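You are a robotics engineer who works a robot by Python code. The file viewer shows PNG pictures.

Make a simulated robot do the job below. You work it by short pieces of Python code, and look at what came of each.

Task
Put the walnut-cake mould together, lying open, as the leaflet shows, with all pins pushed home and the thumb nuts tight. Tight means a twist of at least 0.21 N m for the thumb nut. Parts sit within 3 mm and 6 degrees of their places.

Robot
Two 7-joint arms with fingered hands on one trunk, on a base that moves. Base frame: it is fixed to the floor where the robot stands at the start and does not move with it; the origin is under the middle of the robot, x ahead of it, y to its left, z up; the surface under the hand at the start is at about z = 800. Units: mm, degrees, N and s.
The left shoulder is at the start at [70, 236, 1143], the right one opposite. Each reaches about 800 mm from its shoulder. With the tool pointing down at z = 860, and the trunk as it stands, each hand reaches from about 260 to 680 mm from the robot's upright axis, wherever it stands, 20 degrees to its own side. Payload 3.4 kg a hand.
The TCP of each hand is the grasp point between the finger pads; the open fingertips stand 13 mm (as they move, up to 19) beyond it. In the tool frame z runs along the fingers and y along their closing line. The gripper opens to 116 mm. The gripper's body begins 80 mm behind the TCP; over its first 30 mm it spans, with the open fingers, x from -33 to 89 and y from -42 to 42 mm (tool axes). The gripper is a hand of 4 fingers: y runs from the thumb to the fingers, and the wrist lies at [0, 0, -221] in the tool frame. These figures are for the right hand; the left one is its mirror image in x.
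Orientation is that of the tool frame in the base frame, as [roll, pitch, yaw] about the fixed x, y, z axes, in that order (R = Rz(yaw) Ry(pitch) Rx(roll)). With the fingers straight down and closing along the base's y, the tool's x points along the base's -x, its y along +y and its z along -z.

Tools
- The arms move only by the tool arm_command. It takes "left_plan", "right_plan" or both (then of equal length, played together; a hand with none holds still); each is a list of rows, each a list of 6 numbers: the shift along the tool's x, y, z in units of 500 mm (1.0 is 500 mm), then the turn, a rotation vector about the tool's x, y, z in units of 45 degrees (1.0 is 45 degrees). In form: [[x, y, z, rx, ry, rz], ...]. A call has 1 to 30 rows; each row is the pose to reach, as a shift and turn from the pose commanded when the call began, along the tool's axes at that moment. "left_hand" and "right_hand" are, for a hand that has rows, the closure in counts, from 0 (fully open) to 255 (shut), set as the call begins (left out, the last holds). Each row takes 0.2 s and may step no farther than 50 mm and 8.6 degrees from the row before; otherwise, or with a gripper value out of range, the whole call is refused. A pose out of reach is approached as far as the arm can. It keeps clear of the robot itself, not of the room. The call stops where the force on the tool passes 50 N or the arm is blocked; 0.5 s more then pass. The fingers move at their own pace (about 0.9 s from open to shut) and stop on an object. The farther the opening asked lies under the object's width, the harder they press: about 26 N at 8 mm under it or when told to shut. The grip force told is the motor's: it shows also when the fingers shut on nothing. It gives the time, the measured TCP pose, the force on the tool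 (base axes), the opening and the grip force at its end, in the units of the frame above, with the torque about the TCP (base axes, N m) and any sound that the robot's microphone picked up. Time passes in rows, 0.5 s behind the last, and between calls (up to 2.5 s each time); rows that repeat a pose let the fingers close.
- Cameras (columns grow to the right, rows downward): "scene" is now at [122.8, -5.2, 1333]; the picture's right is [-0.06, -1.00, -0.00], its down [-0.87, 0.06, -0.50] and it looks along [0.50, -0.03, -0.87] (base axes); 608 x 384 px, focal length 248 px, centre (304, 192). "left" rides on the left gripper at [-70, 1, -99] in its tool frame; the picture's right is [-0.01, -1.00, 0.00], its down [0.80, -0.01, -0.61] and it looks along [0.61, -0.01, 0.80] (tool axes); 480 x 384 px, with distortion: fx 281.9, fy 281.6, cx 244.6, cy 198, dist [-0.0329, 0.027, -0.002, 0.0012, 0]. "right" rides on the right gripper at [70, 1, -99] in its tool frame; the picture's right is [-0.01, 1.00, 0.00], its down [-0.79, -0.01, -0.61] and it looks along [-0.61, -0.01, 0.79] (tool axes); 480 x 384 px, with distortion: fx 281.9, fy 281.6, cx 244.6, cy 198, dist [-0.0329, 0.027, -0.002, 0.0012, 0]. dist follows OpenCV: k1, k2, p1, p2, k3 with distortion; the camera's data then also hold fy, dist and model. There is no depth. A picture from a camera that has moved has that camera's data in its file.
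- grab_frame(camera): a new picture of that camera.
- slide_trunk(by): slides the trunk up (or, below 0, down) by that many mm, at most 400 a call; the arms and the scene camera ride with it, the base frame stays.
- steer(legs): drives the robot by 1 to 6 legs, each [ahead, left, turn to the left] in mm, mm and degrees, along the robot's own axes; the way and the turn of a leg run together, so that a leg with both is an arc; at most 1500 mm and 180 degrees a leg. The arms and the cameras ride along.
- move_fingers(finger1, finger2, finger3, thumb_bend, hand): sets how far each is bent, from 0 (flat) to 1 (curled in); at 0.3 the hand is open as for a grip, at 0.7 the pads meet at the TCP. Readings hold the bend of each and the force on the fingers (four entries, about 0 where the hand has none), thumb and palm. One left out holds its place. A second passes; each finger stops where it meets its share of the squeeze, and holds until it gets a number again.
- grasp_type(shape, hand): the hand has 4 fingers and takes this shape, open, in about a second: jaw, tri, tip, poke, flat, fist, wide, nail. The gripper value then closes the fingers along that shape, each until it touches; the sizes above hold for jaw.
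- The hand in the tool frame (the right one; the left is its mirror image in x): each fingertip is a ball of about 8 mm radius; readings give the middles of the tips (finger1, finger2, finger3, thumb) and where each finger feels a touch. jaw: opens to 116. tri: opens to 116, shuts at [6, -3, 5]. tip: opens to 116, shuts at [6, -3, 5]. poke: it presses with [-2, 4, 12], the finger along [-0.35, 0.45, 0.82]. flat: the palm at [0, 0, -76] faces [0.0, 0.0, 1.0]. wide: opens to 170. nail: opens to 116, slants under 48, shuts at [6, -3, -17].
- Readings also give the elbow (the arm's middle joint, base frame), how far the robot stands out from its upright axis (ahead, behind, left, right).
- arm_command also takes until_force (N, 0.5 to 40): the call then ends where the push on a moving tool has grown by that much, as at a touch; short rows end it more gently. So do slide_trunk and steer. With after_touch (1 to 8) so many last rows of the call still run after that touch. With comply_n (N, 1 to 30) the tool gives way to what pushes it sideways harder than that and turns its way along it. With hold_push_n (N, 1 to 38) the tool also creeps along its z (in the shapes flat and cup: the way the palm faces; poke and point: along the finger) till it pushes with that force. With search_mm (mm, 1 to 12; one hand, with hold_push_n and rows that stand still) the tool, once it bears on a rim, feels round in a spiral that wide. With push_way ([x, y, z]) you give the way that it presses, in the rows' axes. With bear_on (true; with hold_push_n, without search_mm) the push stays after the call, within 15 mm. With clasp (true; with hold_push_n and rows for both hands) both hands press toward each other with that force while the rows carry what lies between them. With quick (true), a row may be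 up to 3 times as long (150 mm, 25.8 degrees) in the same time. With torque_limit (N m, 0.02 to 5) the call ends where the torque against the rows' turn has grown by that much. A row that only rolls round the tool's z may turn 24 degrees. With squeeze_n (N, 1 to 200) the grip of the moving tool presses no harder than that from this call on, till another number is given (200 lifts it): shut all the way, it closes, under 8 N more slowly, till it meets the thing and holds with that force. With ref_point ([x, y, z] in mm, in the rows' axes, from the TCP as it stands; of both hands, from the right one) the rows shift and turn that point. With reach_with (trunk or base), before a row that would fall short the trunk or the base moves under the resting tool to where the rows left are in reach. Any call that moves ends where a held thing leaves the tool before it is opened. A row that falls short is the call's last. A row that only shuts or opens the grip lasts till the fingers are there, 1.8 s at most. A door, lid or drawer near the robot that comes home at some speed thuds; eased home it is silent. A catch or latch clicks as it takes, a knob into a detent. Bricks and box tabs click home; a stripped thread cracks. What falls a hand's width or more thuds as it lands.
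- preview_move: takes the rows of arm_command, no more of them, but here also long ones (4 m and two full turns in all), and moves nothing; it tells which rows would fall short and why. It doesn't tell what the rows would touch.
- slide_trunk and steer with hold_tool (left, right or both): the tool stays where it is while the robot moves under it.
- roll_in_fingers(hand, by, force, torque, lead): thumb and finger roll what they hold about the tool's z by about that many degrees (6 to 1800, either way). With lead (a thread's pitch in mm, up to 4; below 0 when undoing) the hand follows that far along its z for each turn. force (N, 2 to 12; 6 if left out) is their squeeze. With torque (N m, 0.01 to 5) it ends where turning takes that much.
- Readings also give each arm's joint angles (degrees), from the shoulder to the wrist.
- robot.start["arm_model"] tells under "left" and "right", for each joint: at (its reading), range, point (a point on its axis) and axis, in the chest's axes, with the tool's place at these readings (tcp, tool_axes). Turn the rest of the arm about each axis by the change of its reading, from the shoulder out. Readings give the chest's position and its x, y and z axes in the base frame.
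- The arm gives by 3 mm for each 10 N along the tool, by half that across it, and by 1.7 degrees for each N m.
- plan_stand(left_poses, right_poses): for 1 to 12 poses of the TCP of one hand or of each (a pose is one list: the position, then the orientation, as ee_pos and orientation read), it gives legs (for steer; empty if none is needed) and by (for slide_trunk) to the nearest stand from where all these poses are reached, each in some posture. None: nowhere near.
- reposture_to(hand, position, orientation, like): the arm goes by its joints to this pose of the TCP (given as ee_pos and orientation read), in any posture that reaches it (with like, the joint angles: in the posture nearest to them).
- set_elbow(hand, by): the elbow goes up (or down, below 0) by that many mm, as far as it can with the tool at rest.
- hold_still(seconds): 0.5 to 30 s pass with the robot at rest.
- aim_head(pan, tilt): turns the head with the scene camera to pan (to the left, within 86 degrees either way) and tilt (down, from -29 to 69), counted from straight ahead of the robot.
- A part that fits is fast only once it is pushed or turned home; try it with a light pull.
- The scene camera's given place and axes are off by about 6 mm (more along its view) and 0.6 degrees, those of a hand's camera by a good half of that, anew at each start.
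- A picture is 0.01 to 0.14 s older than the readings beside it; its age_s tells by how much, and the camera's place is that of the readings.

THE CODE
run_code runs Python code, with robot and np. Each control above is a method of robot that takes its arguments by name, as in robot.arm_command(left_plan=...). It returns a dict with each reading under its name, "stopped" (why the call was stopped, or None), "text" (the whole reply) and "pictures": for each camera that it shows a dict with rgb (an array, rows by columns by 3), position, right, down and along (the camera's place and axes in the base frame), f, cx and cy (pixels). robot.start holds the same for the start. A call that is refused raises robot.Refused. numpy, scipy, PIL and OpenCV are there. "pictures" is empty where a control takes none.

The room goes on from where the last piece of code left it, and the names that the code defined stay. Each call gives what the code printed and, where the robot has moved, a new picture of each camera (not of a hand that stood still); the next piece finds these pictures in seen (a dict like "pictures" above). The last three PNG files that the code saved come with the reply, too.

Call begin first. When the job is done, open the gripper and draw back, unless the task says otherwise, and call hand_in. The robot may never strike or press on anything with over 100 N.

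Request:
begin()

```text
The code runs in /workdir/runs/start0.
t: 0.0
left_ee_pos: [416.0, 131.1, 1038.7]
left_orientation: [180.0, -0.2, 179.9]
left_wrist_force: [0.5, 0.6, 0.1]
left_moment: [0.02, 0.02, -0.01]
left_finger_gap: 115.7
left_finger_force: 0.0
left_shape: jaw
left_bend: [0.3, 0.3, 0.3, 0.3]
left_finger forces: [0.0, 0.0, 0.0, 0.0, 0.1, 0.1]
left_fingertips: [[-18.7, 66.0, 4.3], [19.3, 66.3, 4.5], [19.4, -66.1, 5.1], [-19.4, -66.6, 4.9]]
left_joint angles: [83.4, 37.8, -60.9, 110.2, -86.3, 115.2, -18.2]
left_elbow: [299.8, 383.8, 1129.5]
right_ee_pos: [386.2, -275.7, 1029.3]
right_orientation: [180.0, -0.1, 180.0]
right_wrist_force: [0.3, 0.3, 0.1]
right_moment: [0.03, 0.05, -0.02]
right_finger_gap: 115.9
right_finger_force: 0.1
right_shape: jaw
right_bend: [0.3, 0.3, 0.3, 0.3]
right_finger forces: [0.0, 0.0, 0.0, 0.1, 0.0, 0.0]
right_fingertips: [[19.1, 66.0, 5.0], [-18.8, 66.3, 4.5], [-18.9, -65.7, 4.6], [18.8, -65.9, 4.4]]
right_joint angles: [71.0, 66.3, -47.6, 121.3, 96.6, -115.1, -36.4]
right_elbow: [199.9, -480.1, 1119.6]
trunk travel left (down, up): [-650.0, 290.0]
robot x, y, heading: [-1.7, 3.2, 0.1]
stands out: [512.0, 263.0, 455.0, 553.0]
chest position: [3.4, -0.1, 1143.0]
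chest axes: [[1.0, 0.0, -0.0026], [0.0, 1.0, 0.0006], [0.0026, -0.0006, 1.0]]
head pan, tilt: [-3.6, 60.0]
at 0 s; pictures: scene, right, left
```

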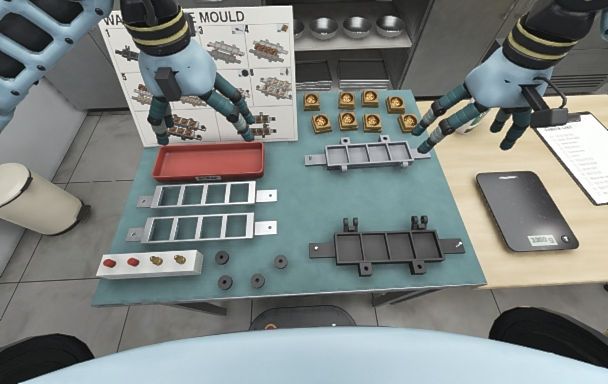

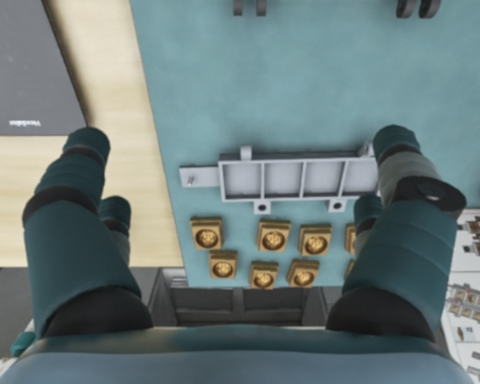

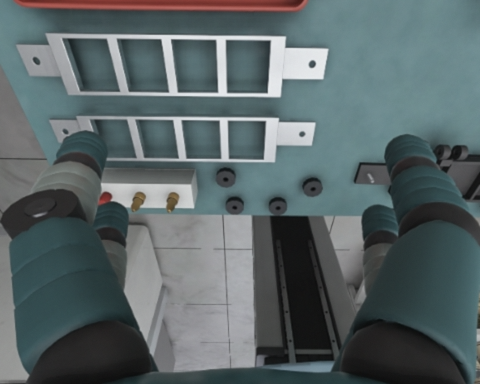

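```python
import numpy as np, cv2
from PIL import Image
print(robot.start.keys())
for k,v in robot.start['pictures'].items():
    print(k,{a:(b if a!='rgb' else b.shape) for a,b in v.items()})
print(robot.start['arm_model'])
def up(img,name,s=3,box=None):
    if box is not None:
        img=img[box[1]:box[3],box[0]:box[2]]
    Image.fromarray(cv2.resize(np.ascontiguousarray(img),None,fx=s,fy=s,interpolation=cv2.INTER_CUBIC)).save(name)
up(robot.start['pictures']['scene']['rgb'],'a.png',3)
```

```text
dict_keys(['stopped', 'text', 't', 'left_ee_pos', 'left_orientation', 'left_wrist_force', 'left_moment', 'left_finger_gap', 'left_finger_force', 'left_shape', 'left_bend', 'left_finger forces', 'left_fingertips', 'left_joint angles', 'left_elbow', 'right_ee_pos', 'right_orientation', 'right_wrist_force', 'right_moment', 'right_finger_gap', 'right_finger_force', 'right_shape', 'right_bend', 'right_finger forces', 'right_fingertips', 'right_joint angles', 'right_elbow', 'trunk travel left (down, up)', 'robot x, y, heading', 'stands out', 'chest position', 'chest axes', 'head pan, tilt', 'pictures', 'arm_model'])
scene {'position': array([ 122.8,   -5.2, 1333. ]), 'right': array([-6.36e-02, -9.98e-01, -4.00e-04]), 'down': array([-0.8657,  0.0554, -0.4975]), 'along': array([ 0.4965, -0.0313, -0.8675]), 'f': 247.7, 'cx': 304.0, 'cy': 192.0, 'age_s': 0.026, 'rgb': (384, 608, 3)}
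right {'position': array([ 315.8, -274.6, 1127.9]), 'right': array([9.e-03, 1.e+00, 2.e-04]), 'down': array([ 0.7953, -0.0073,  0.6061]), 'along': array([ 0.6061, -0.0053, -0.7954]), 'f': 281.9, 'cx': 244.6, 'cy': 198.0, 'fy': 281.6, 'dist': array([-0.0329,  0.027 , -0.002 ,  0.0012,  0.    ]), 'model': 'radial', 'age_s': 0.045, 'rgb': (384, 480, 3)}
left {'position': array([ 486.5,  131.9, 1139.4]), 'right': array([ 8.8e-03, -1.0e+00, -4.0e-04]), 'down': array([-0.794 , -0.0073,  0.6079]), 'along': array([-0.6079, -0.005 , -0.794 ]), 'f': 281.9, 'cx': 244.6, 'cy': 198.0, 'fy': 281.6, 'dist': array([-0.0329,  0.027 , -0.002 ,  0.0012,  0.    ]), 'model': 'radial', 'age_s': 0.042, 'rgb': (384, 480, 3)}
{'left': {'at': [83.42, 37.84, -60.95, 110.19, -86.27, 115.21, -18.17], 'range': [[-66.0, 170.0], [-23.0, 147.0], [-147.0, 147.0], [2.0, 144.0], [-164.0, 164.0], [-115.0, 115.0], [-172.0, 172.0]], 'point': [[67.1, 169.8, 0.2], [67.1, 236.7, 0.1], [131.5, 287.1, -7.2], [298.6, 384.7, -12.0], [352.7, 310.9, 31.3], [410.6, 133.5, 119.5], [410.8, 133.5, 64.5]], 'axis': [[0.0, -1.0, 0.0006], [0.1121, 0.0006, 0.9937], [-0.7848, -0.6134, 0.0888], [0.1981, -0.384, -0.9018], [-0.2803, 0.8594, -0.4276], [0.9501, 0.3118, 0.0038], [-0.0042, 0.0006, 1.0]], 'slides': [False, False, False, False, False, False, False], 'tcp': [411.5, 133.4, -101.9], 'tool_axes': [[-1.0, 0.0, -0.0042], [0.0, 1.0, -0.0006], [0.0042, -0.0006, -1.0]]}, 'right': {'at': [71.04, 66.3, -47.59, 121.27, 96.6, -115.13, -36.39], 'range': [[-66.0, 170.0], [-23.0, 147.0], [-147.0, 147.0], [2.0, 144.0], [-164.0, 164.0], [-115.0, 115.0], [-172.0, 172.0]], 'point': [[67.1, -168.6, 0.4], [67.1, -235.5, 0.4], [98.3, -310.6, -10.2], [195.7, -477.4, -22.9], [269.8, -424.6, 21.6], [380.3, -274.1, 109.6], [380.5, -274.1, 54.6]],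 'axis': [[0.0, -1.0, 0.0006], [-0.3225, -0.0005, -0.9466], [0.3805, -0.9157, -0.1291], [-0.3465, -0.2706, 0.8982], [0.5353, 0.7292, 0.4262], [0.805, -0.5932, 0.0039], [0.0041, -0.0009, -1.0]], 'slides': [False, False, False, False, False, False, False], 'tcp': [381.2, -274.3, -111.8], 'tool_axes': [[-1.0, -0.0001, -0.0041], [-0.0001, 1.0, -0.0009], [0.0041, -0.0009, -1.0]]}}
at 0 s; pictures: a.png
```

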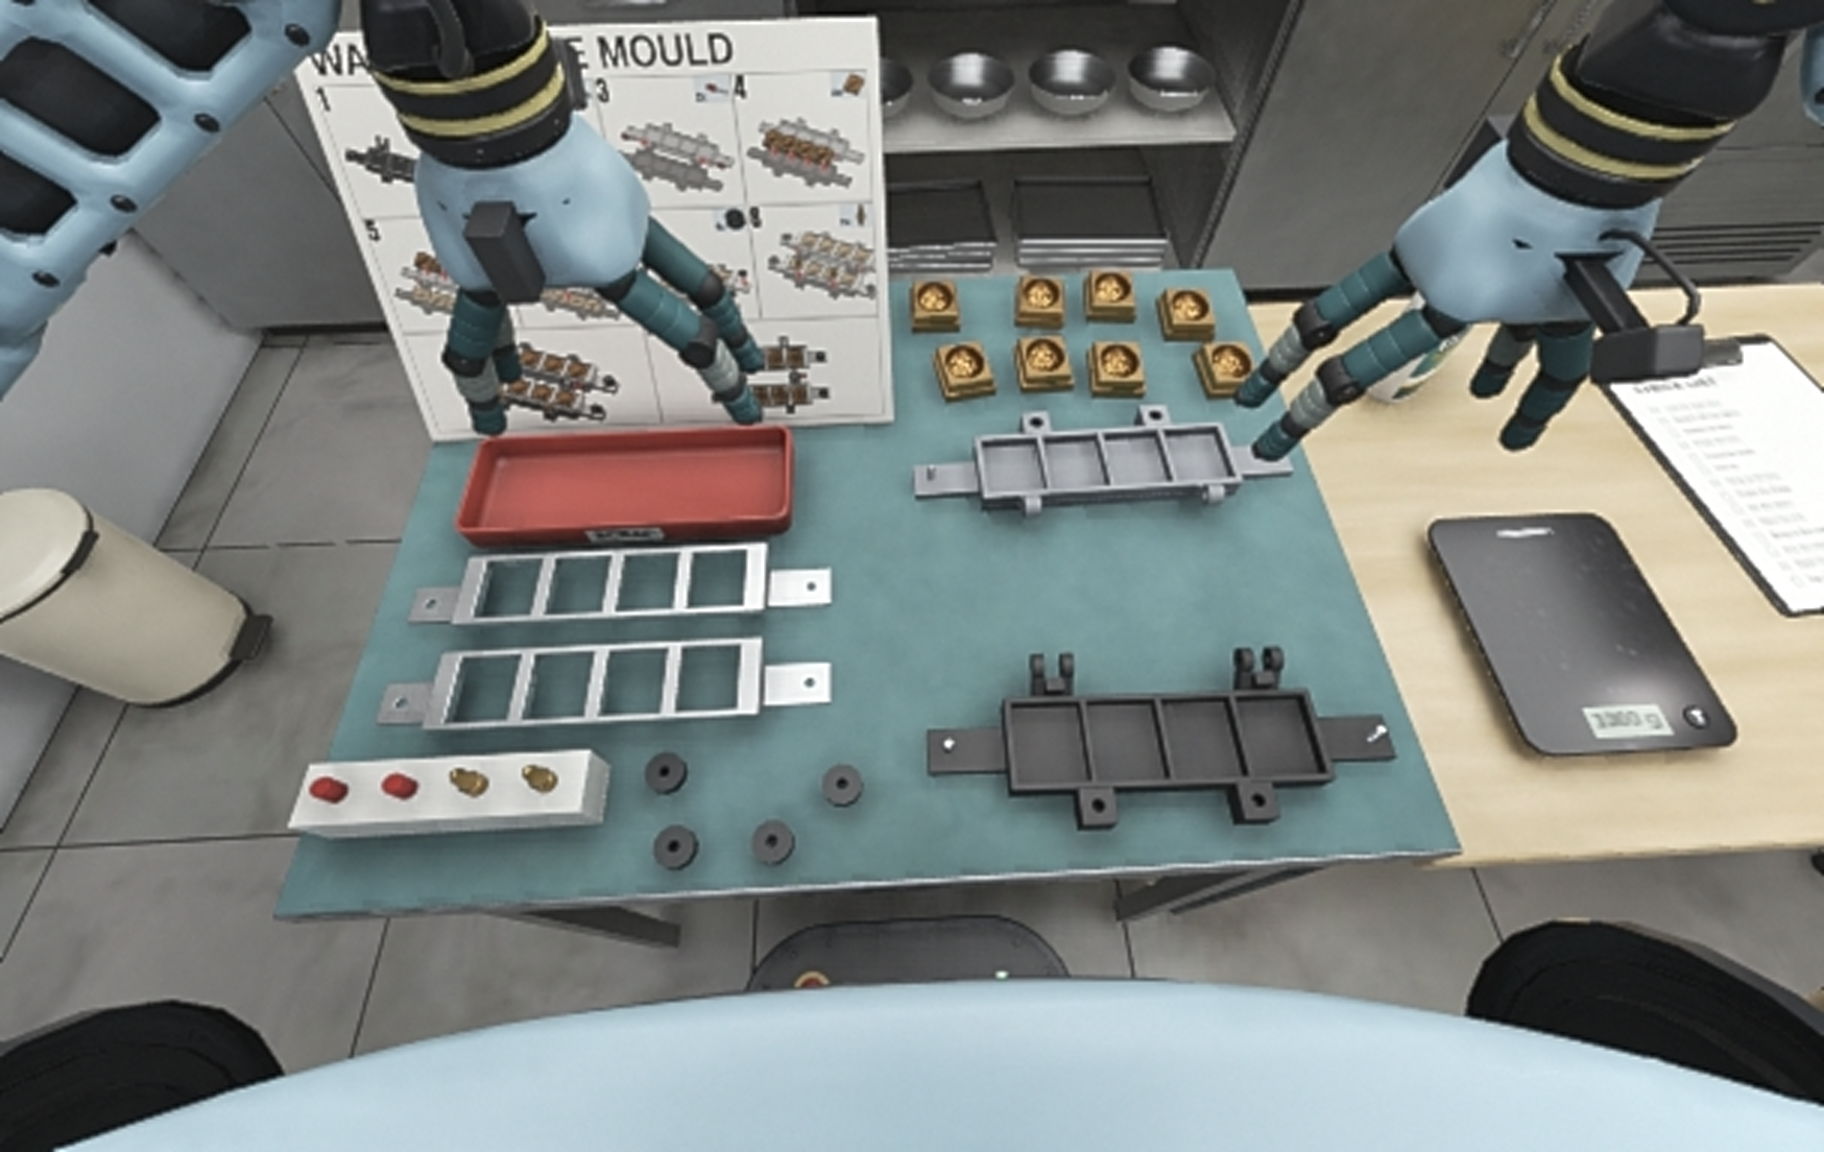

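```python
from scipy.spatial.transform import Rotation as Rot
import time, pickle
def Rm(o): return Rot.from_euler('xyz',o,degrees=True).as_matrix()
def eul(R): return Rot.from_matrix(R).as_euler('xyz',degrees=True)
def Kof(p): return np.array([[p['f'],0,p['cx']],[0,p.get('fy',p['f']),p['cy']],[0,0,1.]])
def Rc(p):
    M=np.array([p['right'],p['down'],p['along']]).T
    U,S,V=np.linalg.svd(M); return U@V
def ray(p,u,v):
    d=p.get('dist',None)
    xy=cv2.undistortPoints(np.array([[[u,v]]],float),Kof(p),None if d is None else np.array(d,float))[0,0]
    r=Rc(p)@np.array([xy[0],xy[1],1]); return r/np.linalg.norm(r)
def onz(p,u,v,z=800):
    r=ray(p,u,v); o=np.array(p['position']); return o+r*(z-o[2])/r[2]
def proj(p,X):
    X=np.atleast_2d(np.array(X,float)); Xc=(X-np.array(p['position']))@Rc(p)
    d=p.get('dist',None)
    uv,_=cv2.projectPoints(Xc,np.zeros(3),np.zeros(3),Kof(p),np.zeros(5) if d is None else np.array(d,float))
    return uv[:,0]
def tri(obs):
    A=np.zeros((3,3));b=np.zeros(3)
    for p,u,v in obs:
        r=ray(p,u,v);M=np.eye(3)-np.outer(r,r);A+=M;b+=M@np.array(p['position'])
    X=np.linalg.solve(A,b)
    return X,[np.round(proj(p,X)[0]-[u,v],1).tolist() for p,u,v in obs]
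np.set_printoptions(precision=2,suppress=True,linewidth=160)
S0=robot.start['pictures']['scene']
for n,(u,v) in dict(leafL=(433,440),leafR=(893,420),darkL=(948,745),darkR=(1376,740),lightL=(931,478),tray=(625,490),fr1=(610,590),fr2=(600,690),pins=(450,800),nut=(772,845),cornerL=(275,915),cornerR=(1460,850),far=(1232,270),ins=(1045,370)).items():
    print(n,onz(S0,u/3,v/3))
last=robot.start
```

```text
leafL [600.71 408.1  800.  ]
leafR [597.71 -17.36 800.  ]
darkL [283.97 -41.64 800.  ]
darkR [ 267.69 -355.38  800.  ]
lightL [527.63 -47.82 800.  ]
tray [531.73 223.69 800.  ]
fr1 [430.46 222.99 800.  ]
fr2 [343.32 218.6  800.  ]
pins [266.95 312.27 800.  ]
nut [222.08  84.75 800.  ]
cornerL [198.85 408.63 800.  ]
cornerR [ 188.91 -383.87  800.  ]
far [ 786.72 -394.31  800.  ]
ins [ 652.49 -169.76  800.  ]
at 0 s; pictures: none, as the robot has not moved
```

```python
def pose(h): 
    return np.array(last[h+'_ee_pos'],float), Rm(last[h+'_orientation'])
def upd(r):
    global last
    if 'left_ee_pos' in r and 'right_ee_pos' in r: last=r
    else:
        l=dict(last); l.update(r); last=l
    return r
def rows_for(h,way,step=40,rstep=7.5,ref=None):
    p0,R0=pose(h); rows=[]; pp,RR=p0,R0
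    for (p,R) in way:
        p=pp if p is None else np.array(p,float); R=RR if R is None else R
        rv=Rot.from_matrix(RR.T@R).as_rotvec()
        n=int(max(1,np.ceil(np.linalg.norm(p-pp)/step),np.ceil(np.degrees(np.linalg.norm(rv))/rstep)))
        for i in range(1,n+1):
            pi=pp+(p-pp)*i/n; Ri=RR@Rot.from_rotvec(rv*i/n).as_matrix()
            rows.append(list(R0.T@(pi-p0)/500)+list(np.degrees(Rot.from_matrix(R0.T@Ri).as_rotvec())/45))
        pp,RR=p,R
    return [[float(x) for x in r] for r in rows]
def st(h,r=None):
    r=r or last
    print(h,'pos',np.array(r[h+'_ee_pos']),'ori',np.array(r[h+'_orientation']),'F',r[h+'_wrist_force'],'M',r[h+'_moment'],'gap',r[h+'_finger_gap'],'ff',r[h+'_finger_force'],'stop',r.get('stopped'))
def go(h,p=None,R=None,step=40,rstep=7.5,grip=None,hold=0,way=None,v=True,**kw):
    way=way or [(p,R)]
    rows=rows_for(h,way,step,rstep)
    rows+= [rows[-1]]*hold
    if len(rows)>30:
        raise Exception('too many rows %d'%len(rows))
    a={h+'_plan':rows}
    if grip is not None: a[h+'_hand']=int(grip)
    r=upd(robot.arm_command(**a,**kw))
    if v: st(h,r)
    return r
def prev(h,p=None,R=None,way=None):
    rows=rows_for(h,way or [(p,R)],200,40)
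    r=robot.preview_move(**{h+'_plan':rows}); print(r['text']); return r
def grab(c):
    r=robot.grab_frame(camera=c); return r['pictures'][c]
def Rdown(yaw=180): return Rm([180,0,yaw])
def Rax(ax,deg): return Rot.from_rotvec(np.array(ax,float)/np.linalg.norm(ax)*np.radians(deg)).as_matrix()
r=go('left',[330,480,1060])
print(r['text'])
```

```text
left pos [ 331.   483.5 1060.5] ori [-179.9   -0.2  179.9] F [0.1, -0.4, 0.1] M [-0.02, -0.05, 0.0] gap 115.7 ff 0.1 stop None
t: 2.5
left_ee_pos: [331.0, 483.5, 1060.5]
left_orientation: [-179.9, -0.2, 179.9]
left_wrist_force: [0.1, -0.4, 0.1]
left_moment: [-0.02, -0.05, 0.0]
left_finger_gap: 115.7
left_finger_force: 0.1
left_shape: jaw
left_bend: [0.3, 0.3, 0.3, 0.3]
left_finger forces: [0.0, 0.0, 0.1, 0.0, 0.0, 0.1]
left_fingertips: [[-18.7, 66.0, 4.3], [19.3, 66.3, 4.5], [19.4, -66.1, 5.1], [-19.4, -66.6, 4.9]]
left_joint angles: [77.8, 100.0, -53.8, 108.4, -79.7, 112.2, -78.9]
left_elbow: [47.4, 506.8, 1164.9]
right_ee_pos: [386.4, -273.7, 1029.3]
right_orientation: [180.0, -0.1, 180.0]
right_wrist_force: [-0.2, 0.6, -0.3]
right_moment: [0.03, -0.03, 0.01]
right_finger_gap: 115.9
right_finger_force: 0.0
right_shape: jaw
right_bend: [0.3, 0.3, 0.3, 0.3]
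right_finger forces: [0.0, 0.0, 0.1, 0.1, 0.1, 0.1]
right_fingertips: [[19.1, 66.0, 5.0], [-18.8, 66.3, 4.5], [-18.9, -65.7, 4.6], [18.8, -65.9, 4.4]]
right_joint angles: [71.2, 66.0, -47.6, 120.9, 96.6, -115.4, -36.5]
right_elbow: [197.2, -475.3, 1119.5]
left joints allow a turn about the tool's z of: [90.0, -250.0]
trunk travel left (down, up): [-650.0, 290.0]
robot x, y, heading: [-1.7, 3.2, 0.1]
stands out: [437.0, 263.0, 567.0, 551.0]
chest position: [1.7, -0.5, 1141.9]
chest axes: [[1.0, 0.0, -0.0019], [0.0, 1.0, -0.0003], [0.0019, 0.0003, 1.0]]
head pan, tilt: [-3.6, 60.0]
at 3 s; pictures: scene, left
```

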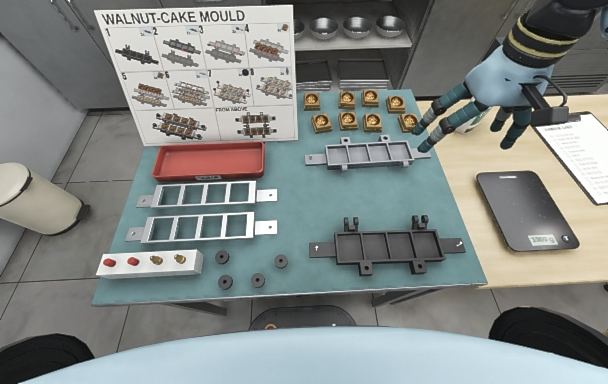

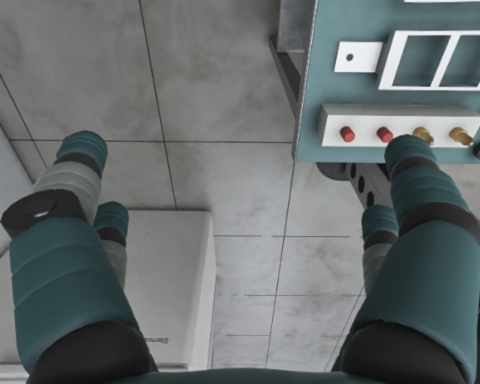

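```python
Rv=Rax([0,1,0],-23)@Rdown(180)
print(Rv)
prev('right',[540,90,1020],Rv)
prev('right',[540,290,1020],Rv)
```

```text
[[-0.92  0.    0.39]
 [ 0.    1.    0.  ]
 [-0.39  0.   -0.92]]
every row is in reach
right fingertips at the last pose, as now bent (base frame): [[523.0, 155.0, 1009.0], [558.0, 155.0, 1023.0], [558.0, 23.0, 1023.0], [523.0, 23.0, 1009.0]]
right hand would fall short: row 3 (row 3: the arm would meet the robot's body; short by 124.0 mm and 5.0 degrees; no clear posture reaches the last pose from here; it does with the base 141.0 mm ahead and 141.0 to the left; with reach_with the robot looks for a place from which the rows are in reach)
right fingertips at the last pose, as now bent (base frame): [[523.0, 355.0, 1008.0], [558.0, 355.0, 1023.0], [558.0, 223.0, 1023.0], [523.0, 223.0, 1008.0]]
at 3 s; pictures: scene
```

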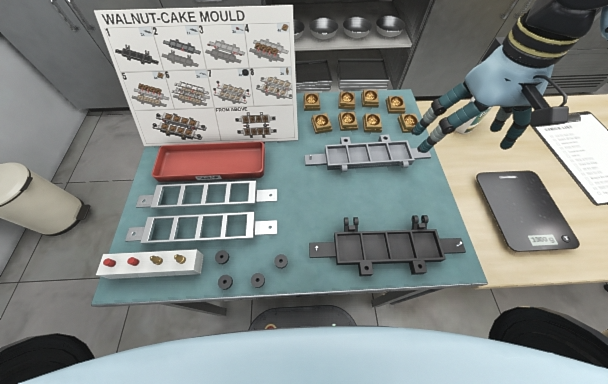

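```python
r=go('right',[540,90,1020],Rv)
P=grab('right')
up(P['rgb'][::-1,::-1],'a.png',3)
```

```text
right pos [ 539.    88.7 1021.6] ori [ 179.8   23.  -179.9] F [0.1, -0.7, 0.1] M [0.0, 0.0, -0.05] gap 115.9 ff 0.0 stop None
at 6 s; pictures: scene, right, a.png
```

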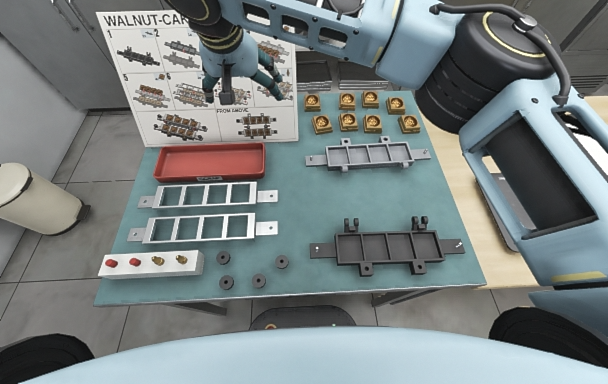

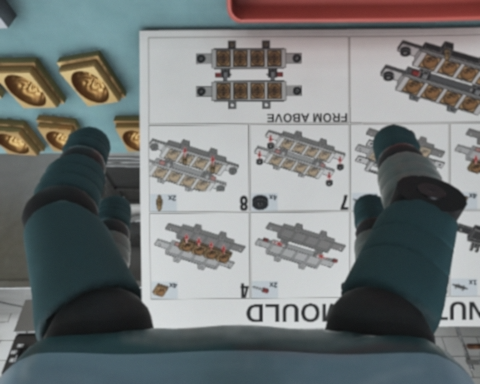

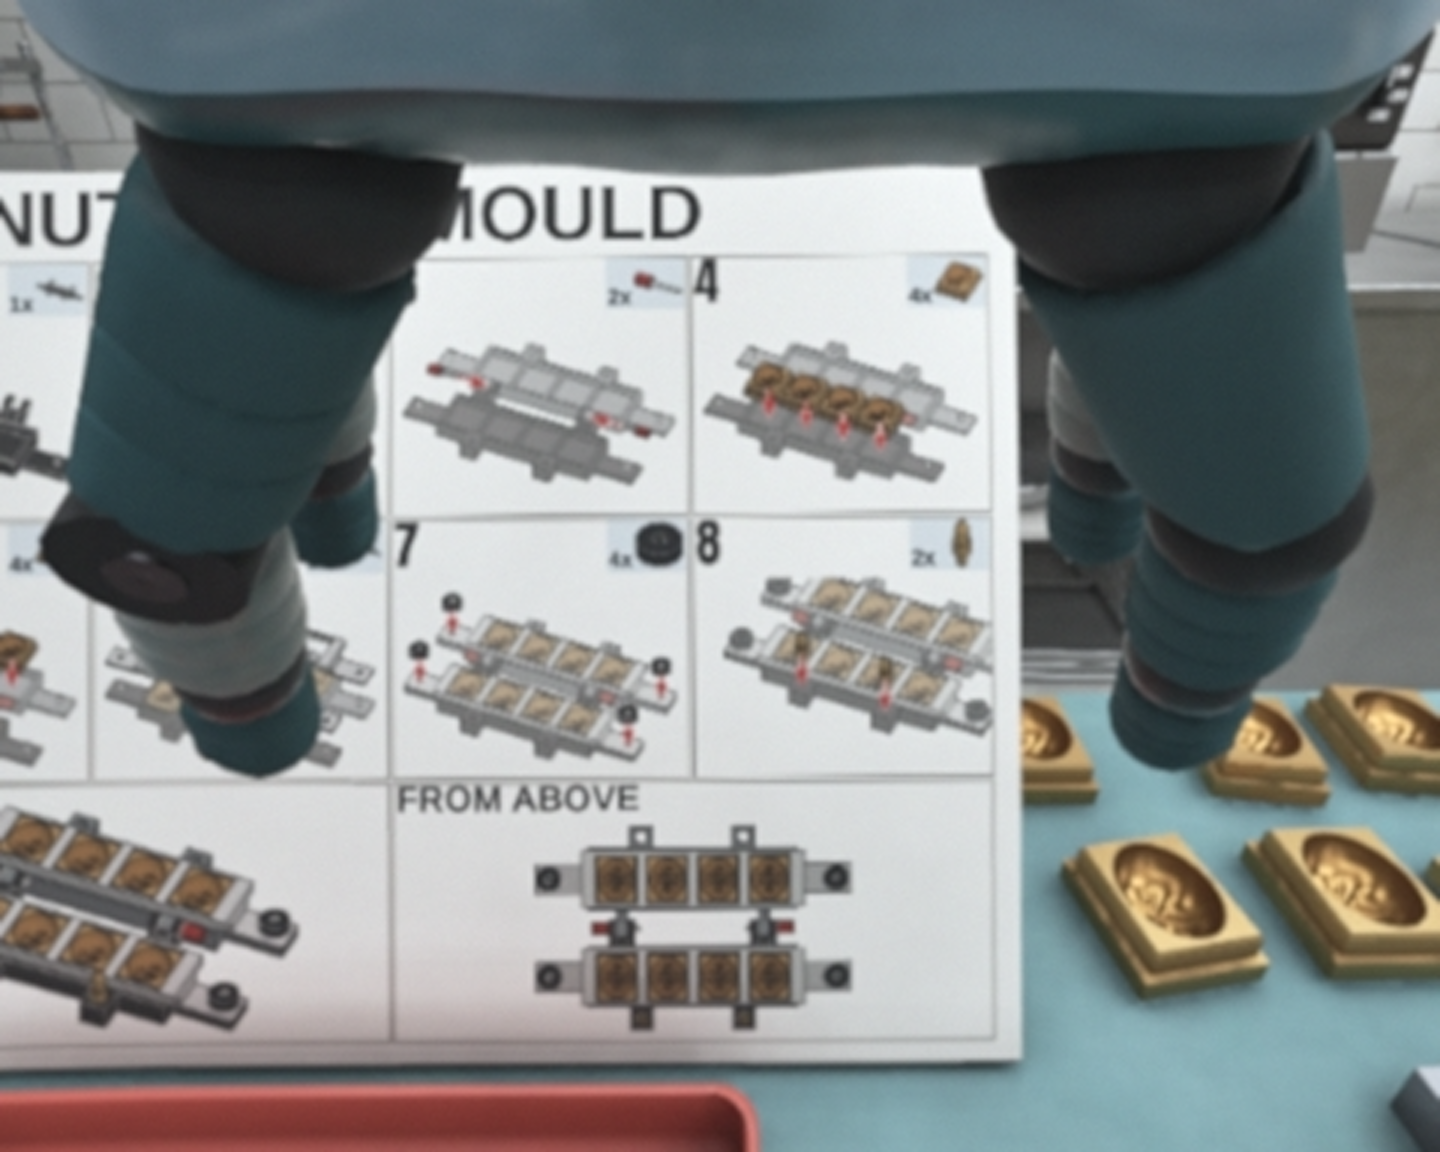

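```python
print(tri([(P,139.3,30),(S0,297.5,140)]))
print(onz(P,139.3,30))
print(tri([(P,141,326),(S0,292.3,5.5)]))
print(P['position'])
```

```text
(array([595.29, -16.72, 802.52]), [[-0.1, 0.2], [-0.0, 0.1]])
[596.53 -17.51 800.  ]
(array([ 757.39,  -21.14, 1059.45]), [[1.6, 1.7], [0.8, 0.9]])
[ 436.    87.9 1085.4]
at 6 s; pictures: none, as the robot has not moved
```

```python
L0=np.array([595.,0,802]); Ls=np.array([162,0,257.]); Ls/=np.linalg.norm(Ls); Ln=np.array([-Ls[2],0,Ls[0]])
CAM={'right':np.array([70,1,-99.]),'left':np.array([-70,1,-99.])}
def leafpose(h,y,s,d,R):
    c=L0+Ls*s+np.array([0,y,0])+Ln*d
    return c-R@CAM[h]
Rv=Rax([0,1,0],-20)@Rdown(180)
ims=[]
for i,(y,s) in enumerate([(90,75),(90,160),(90,230)]):
    p=leafpose('right',y,s,185,Rv); print(p)
    r=go('right',p,Rv,until_force=5) if False else go('right',p,Rv,step=25)
    P=grab('right'); ims.append(P)
    up(P['rgb'][::-1,::-1],'abc'[i]+'.png',3,(40,60,440,384))
```

```text
[578.13  89.   895.01]
right pos [577.1  89.9 895.2] ori [-179.6   20.1 -179.9] F [-0.1, -0.3, 0.4] M [-0.01, 0.01, -0.02] gap 115.9 ff 0.0 stop None
[623.46  89.   966.92]
right pos [625.3  89.1 967.4] ori [179.8  19.8 179.9] F [0.3, -0.1, -0.1] M [-0.02, -0.04, -0.02] gap 115.9 ff 0.0 stop None
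[ 660.78   89.   1026.13]
right pos [626.9  88.5 971.5] ori [179.9  20.  179.9] F [0.6, -0.8, 0.7] M [-0.01, 0.0, -0.01] gap 115.9 ff 0.0 stop None
at 10 s; pictures: scene, right, a.png, b.png, c.png
```

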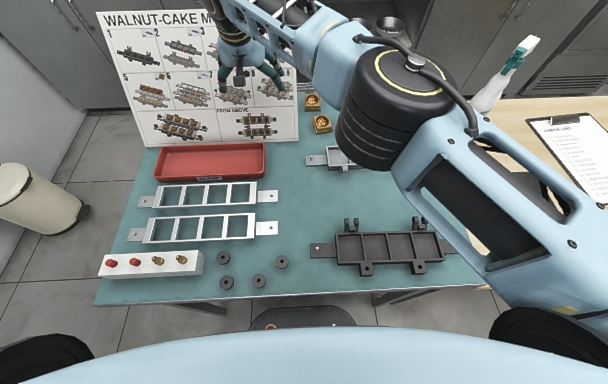

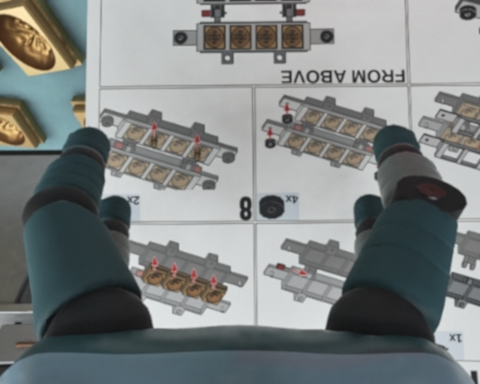

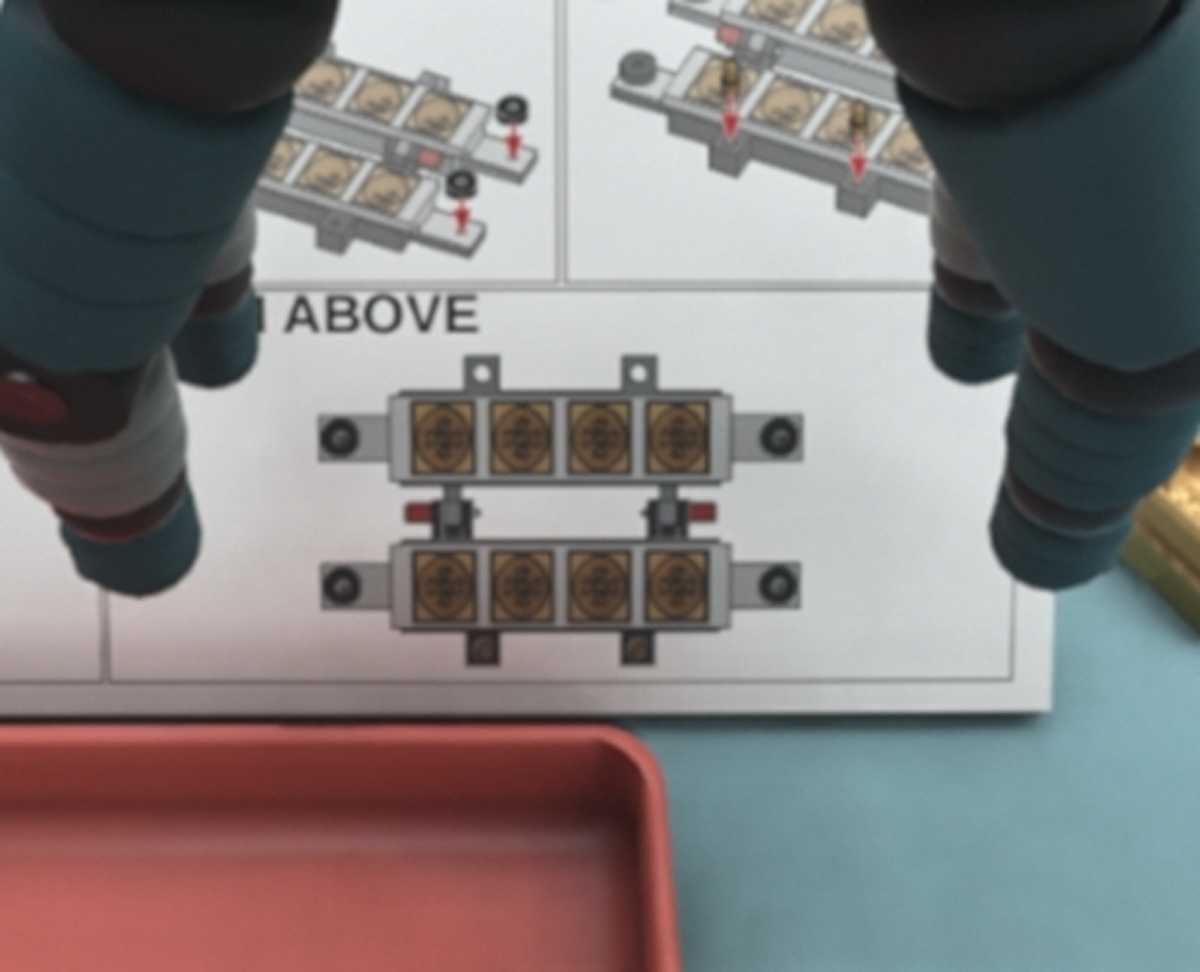

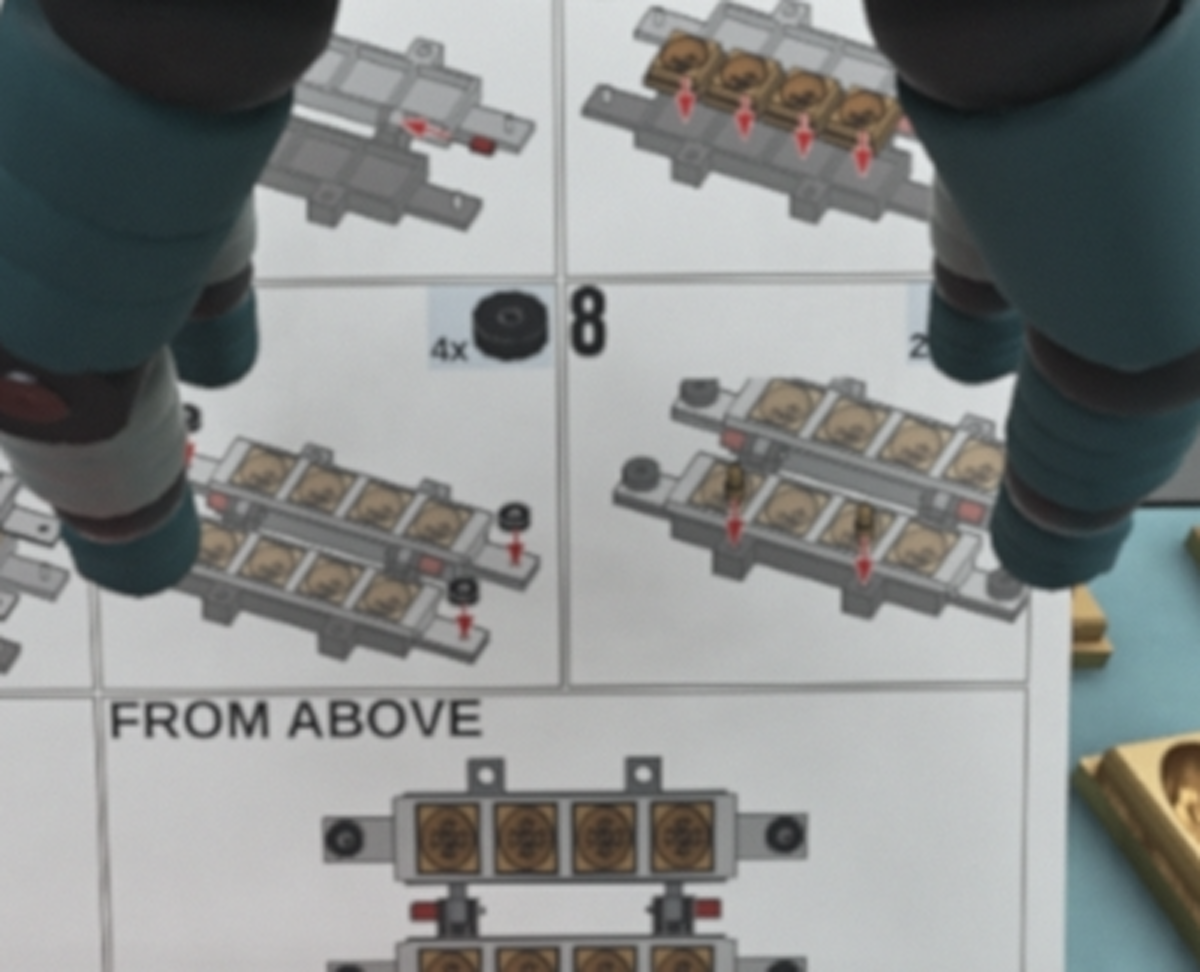

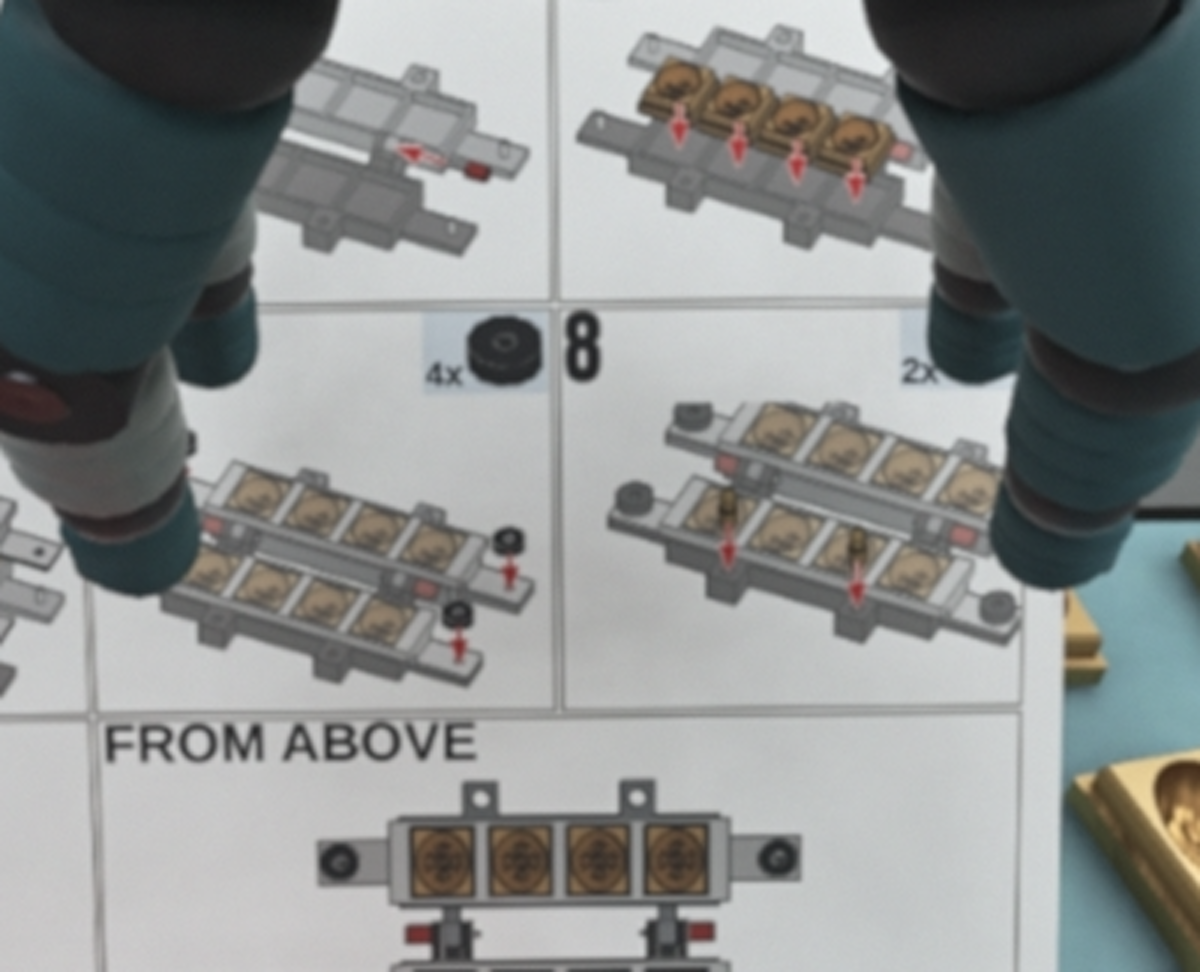

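```python
r=go('right',way=[([540,60,1020],Rv),([400,-260,1030],Rdown(180))])
Rl=Rax([0,1,0],-20)@Rdown(0)
prev('left',way=[([380,380,1050],Rdown(90)),([420,330,1050],Rdown(0)),(leafpose('left',300,200,200,Rl),Rl)])
prev('left',way=[([380,380,1050],Rdown(-90)),([420,330,1050],Rdown(0)),(leafpose('left',300,200,200,Rl),Rl)])
print(last['text'])
```

```text
right pos [ 399.9 -261.7 1029.7] ori [ 179.6    0.1 -179.8] F [-0.4, 0.1, -0.1] M [0.02, 0.01, 0.0] gap 115.9 ff 0.1 stop None
left hand would fall short: row 5, 6, 7, 8 (row 5: joint 6, 7 at its end (1 is at the shoulder); short by 22.0 mm and 32.0 degrees; another posture of the arm reaches the last pose; with reach_with the robot looks for a place from which the rows are in reach)
left fingertips at the last pose, as now bent (base frame): [[615.0, 234.0, 1000.0], [650.0, 234.0, 1013.0], [650.0, 366.0, 1013.0], [615.0, 366.0, 1000.0]]
left hand would fall short: row 6, 7, 8 (row 6: joint 6, 7 at its end (1 is at the shoulder); short by 5.0 mm and 58.0 degrees; another posture of the arm reaches the last pose; with reach_with the robot looks for a place from which the rows are in reach)
left fingertips at the last pose, as now bent (base frame): [[615.0, 234.0, 1000.0], [650.0, 234.0, 1013.0], [650.0, 366.0, 1013.0], [615.0, 366.0, 1000.0]]
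t: 13.0
left_ee_pos: [330.8, 483.5, 1059.3]
left_orientation: [180.0, -0.2, 179.9]
left_wrist_force: [0.0, 0.1, 0.1]
left_moment: [-0.01, 0.03, 0.02]
left_finger_gap: 115.7
left_finger_force: 0.0
left_shape: jaw
left_bend: [0.3, 0.3, 0.3, 0.3]
left_finger forces: [0.0, 0.0, 0.0, 0.0, 0.1, 0.0]
left_fingertips: [[-18.7, 66.0, 4.3], [19.3, 66.3, 4.5], [19.4, -66.1, 5.1], [-19.4, -66.6, 4.9]]
left_joint angles: [84.7, 100.0, -61.2, 109.2, -80.9, 111.9, -78.8]
left_elbow: [50.2, 508.8, 1163.4]
right_ee_pos: [399.9, -261.7, 1029.7]
right_orientation: [179.6, 0.1, -179.8]
right_wrist_force: [-0.4, 0.1, -0.1]
right_moment: [0.02, 0.01, 0.0]
right_finger_gap: 115.9
right_finger_force: 0.1
right_shape: jaw
right_bend: [0.3, 0.3, 0.3, 0.3]
right_finger forces: [0.0, 0.0, 0.0, 0.0, 0.1, 0.0]
right_fingertips: [[19.1, 66.0, 5.0], [-18.8, 66.3, 4.5], [-18.9, -65.7, 4.6], [18.8, -65.9, 4.4]]
right_joint angles: [87.3, 66.9, -67.8, 118.9, 98.9, -107.3, -37.0]
right_elbow: [201.9, -477.1, 1154.4]
right joints allow a turn about the tool's z of: [210.0, -130.0]
trunk travel left (down, up): [-652.0, 288.0]
robot x, y, heading: [-1.7, 3.2, 0.1]
stands out: [449.0, 263.0, 567.0, 547.0]
chest position: [2.0, 0.3, 1148.9]
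chest axes: [[1.0, 0.0001, -0.0016], [-0.0001, 1.0, -0.0004], [0.0016, 0.0004, 1.0]]
head pan, tilt: [-3.6, 60.0]
at 13 s; pictures: scene, right
```

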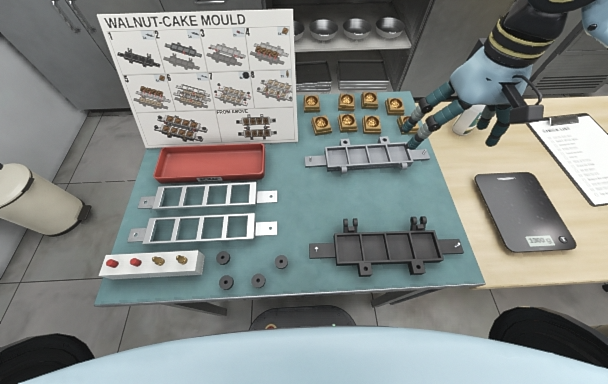

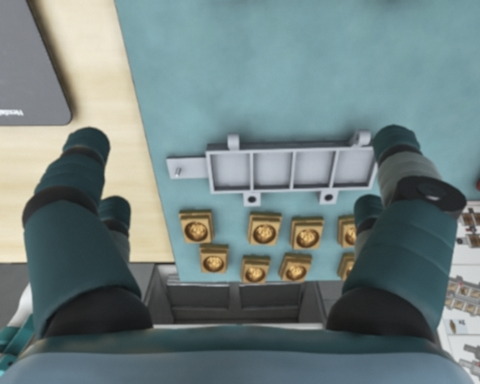

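```python
r=upd(robot.slide_trunk(by=60)); st('left'); st('right')
r=go('left',[400,400,1080],Rdown(-90))
prev('left',way=[([420,330,1070],Rdown(0)),(leafpose('left',300,200,200,Rl),Rl)])
print(last['left_joint angles'])
```

```text
left pos [ 330.9  482.8 1118. ] ori [180.   -0.2 179.9] F [0.5, -0.2, 0.3] M [0.03, -0.03, 0.0] gap 115.7 ff 0.1 stop None
right pos [ 398.4 -261.7 1088.4] ori [ 179.7    0.  -179.8] F [0.9, -0.2, -0.3] M [-0.04, -0.04, 0.0] gap 115.9 ff 0.1 stop None
left pos [ 399.2  400.  1080.9] ori [179.9   0.1 -89.8] F [-0.5, 0.1, 0.6] M [0.02, 0.0, 0.02] gap 115.7 ff 0.1 stop None
every row is in reach
left fingertips at the last pose, as now bent (base frame): [[616.0, 235.0, 1001.0], [651.0, 235.0, 1014.0], [652.0, 367.0, 1014.0], [616.0, 367.0, 1001.0]]
[76.9, 83.7, -58.4, 110.2, -85.0, 107.9, 27.0]
at 18 s; pictures: scene, right, left
```

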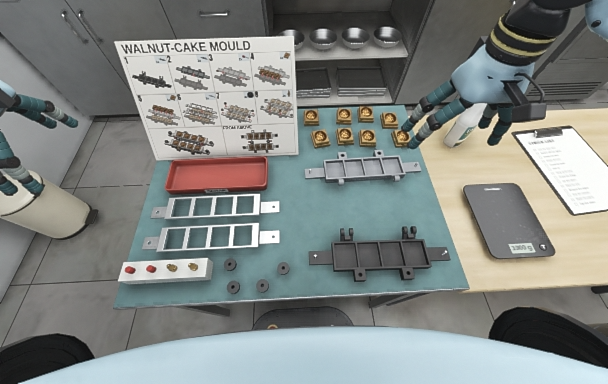

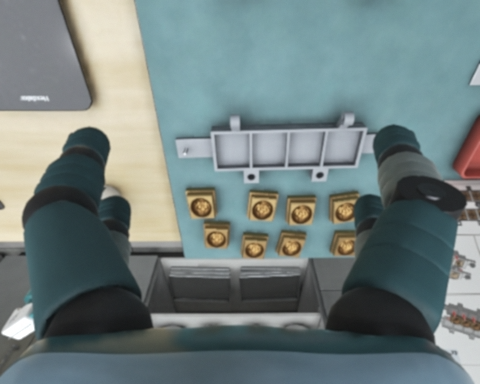

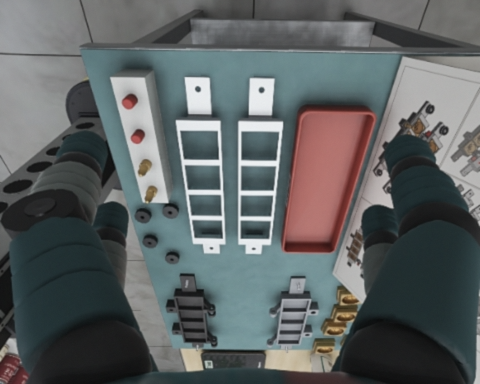

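```python
r=go('left',way=[([420,330,1070],Rdown(0)),([520,300,1040],Rl)])
for i,(y,s) in enumerate([(300,235),(300,160),(300,85)]):
    p=leafpose('left',y,s,190,Rl); print(p)
    r=go('left',p,Rl,step=25)
    P=grab('left'); ims.append(P)
    up(P['rgb'][::-1,::-1],'abc'[i]+'.png',3,(40,60,440,384))
```

```text
left pos [ 519.3  301.9 1043.4] ori [179.9 -20.3  -0.1] F [-0.1, -0.1, 0.6] M [0.01, 0.01, 0.02] gap 115.7 ff 0.2 stop None
[ 659.22  301.   1033.03]
left pos [ 660.8  299.2 1030.9] ori [179.7 -19.7   0. ] F [-0.5, 1.4, 0.1] M [0.01, 0.01, 0.02] gap 115.7 ff 0.0 stop None
[619.23 301.   969.58]
left pos [617.8 302.5 971.5] ori [-179.8  -20.2    0. ] F [-0.3, 0.3, -0.1] M [0.03, 0.0, -0.01] gap 115.7 ff 0.1 stop None
[579.23 301.   906.14]
left pos [580.  301.4 905. ] ori [-179.8  -20.2   -0.1] F [0.0, 0.0, -1.3] M [0.02, 0.02, 0.0] gap 115.7 ff 0.0 stop None
at 26 s; pictures: scene, left, a.png, b.png, c.png
```

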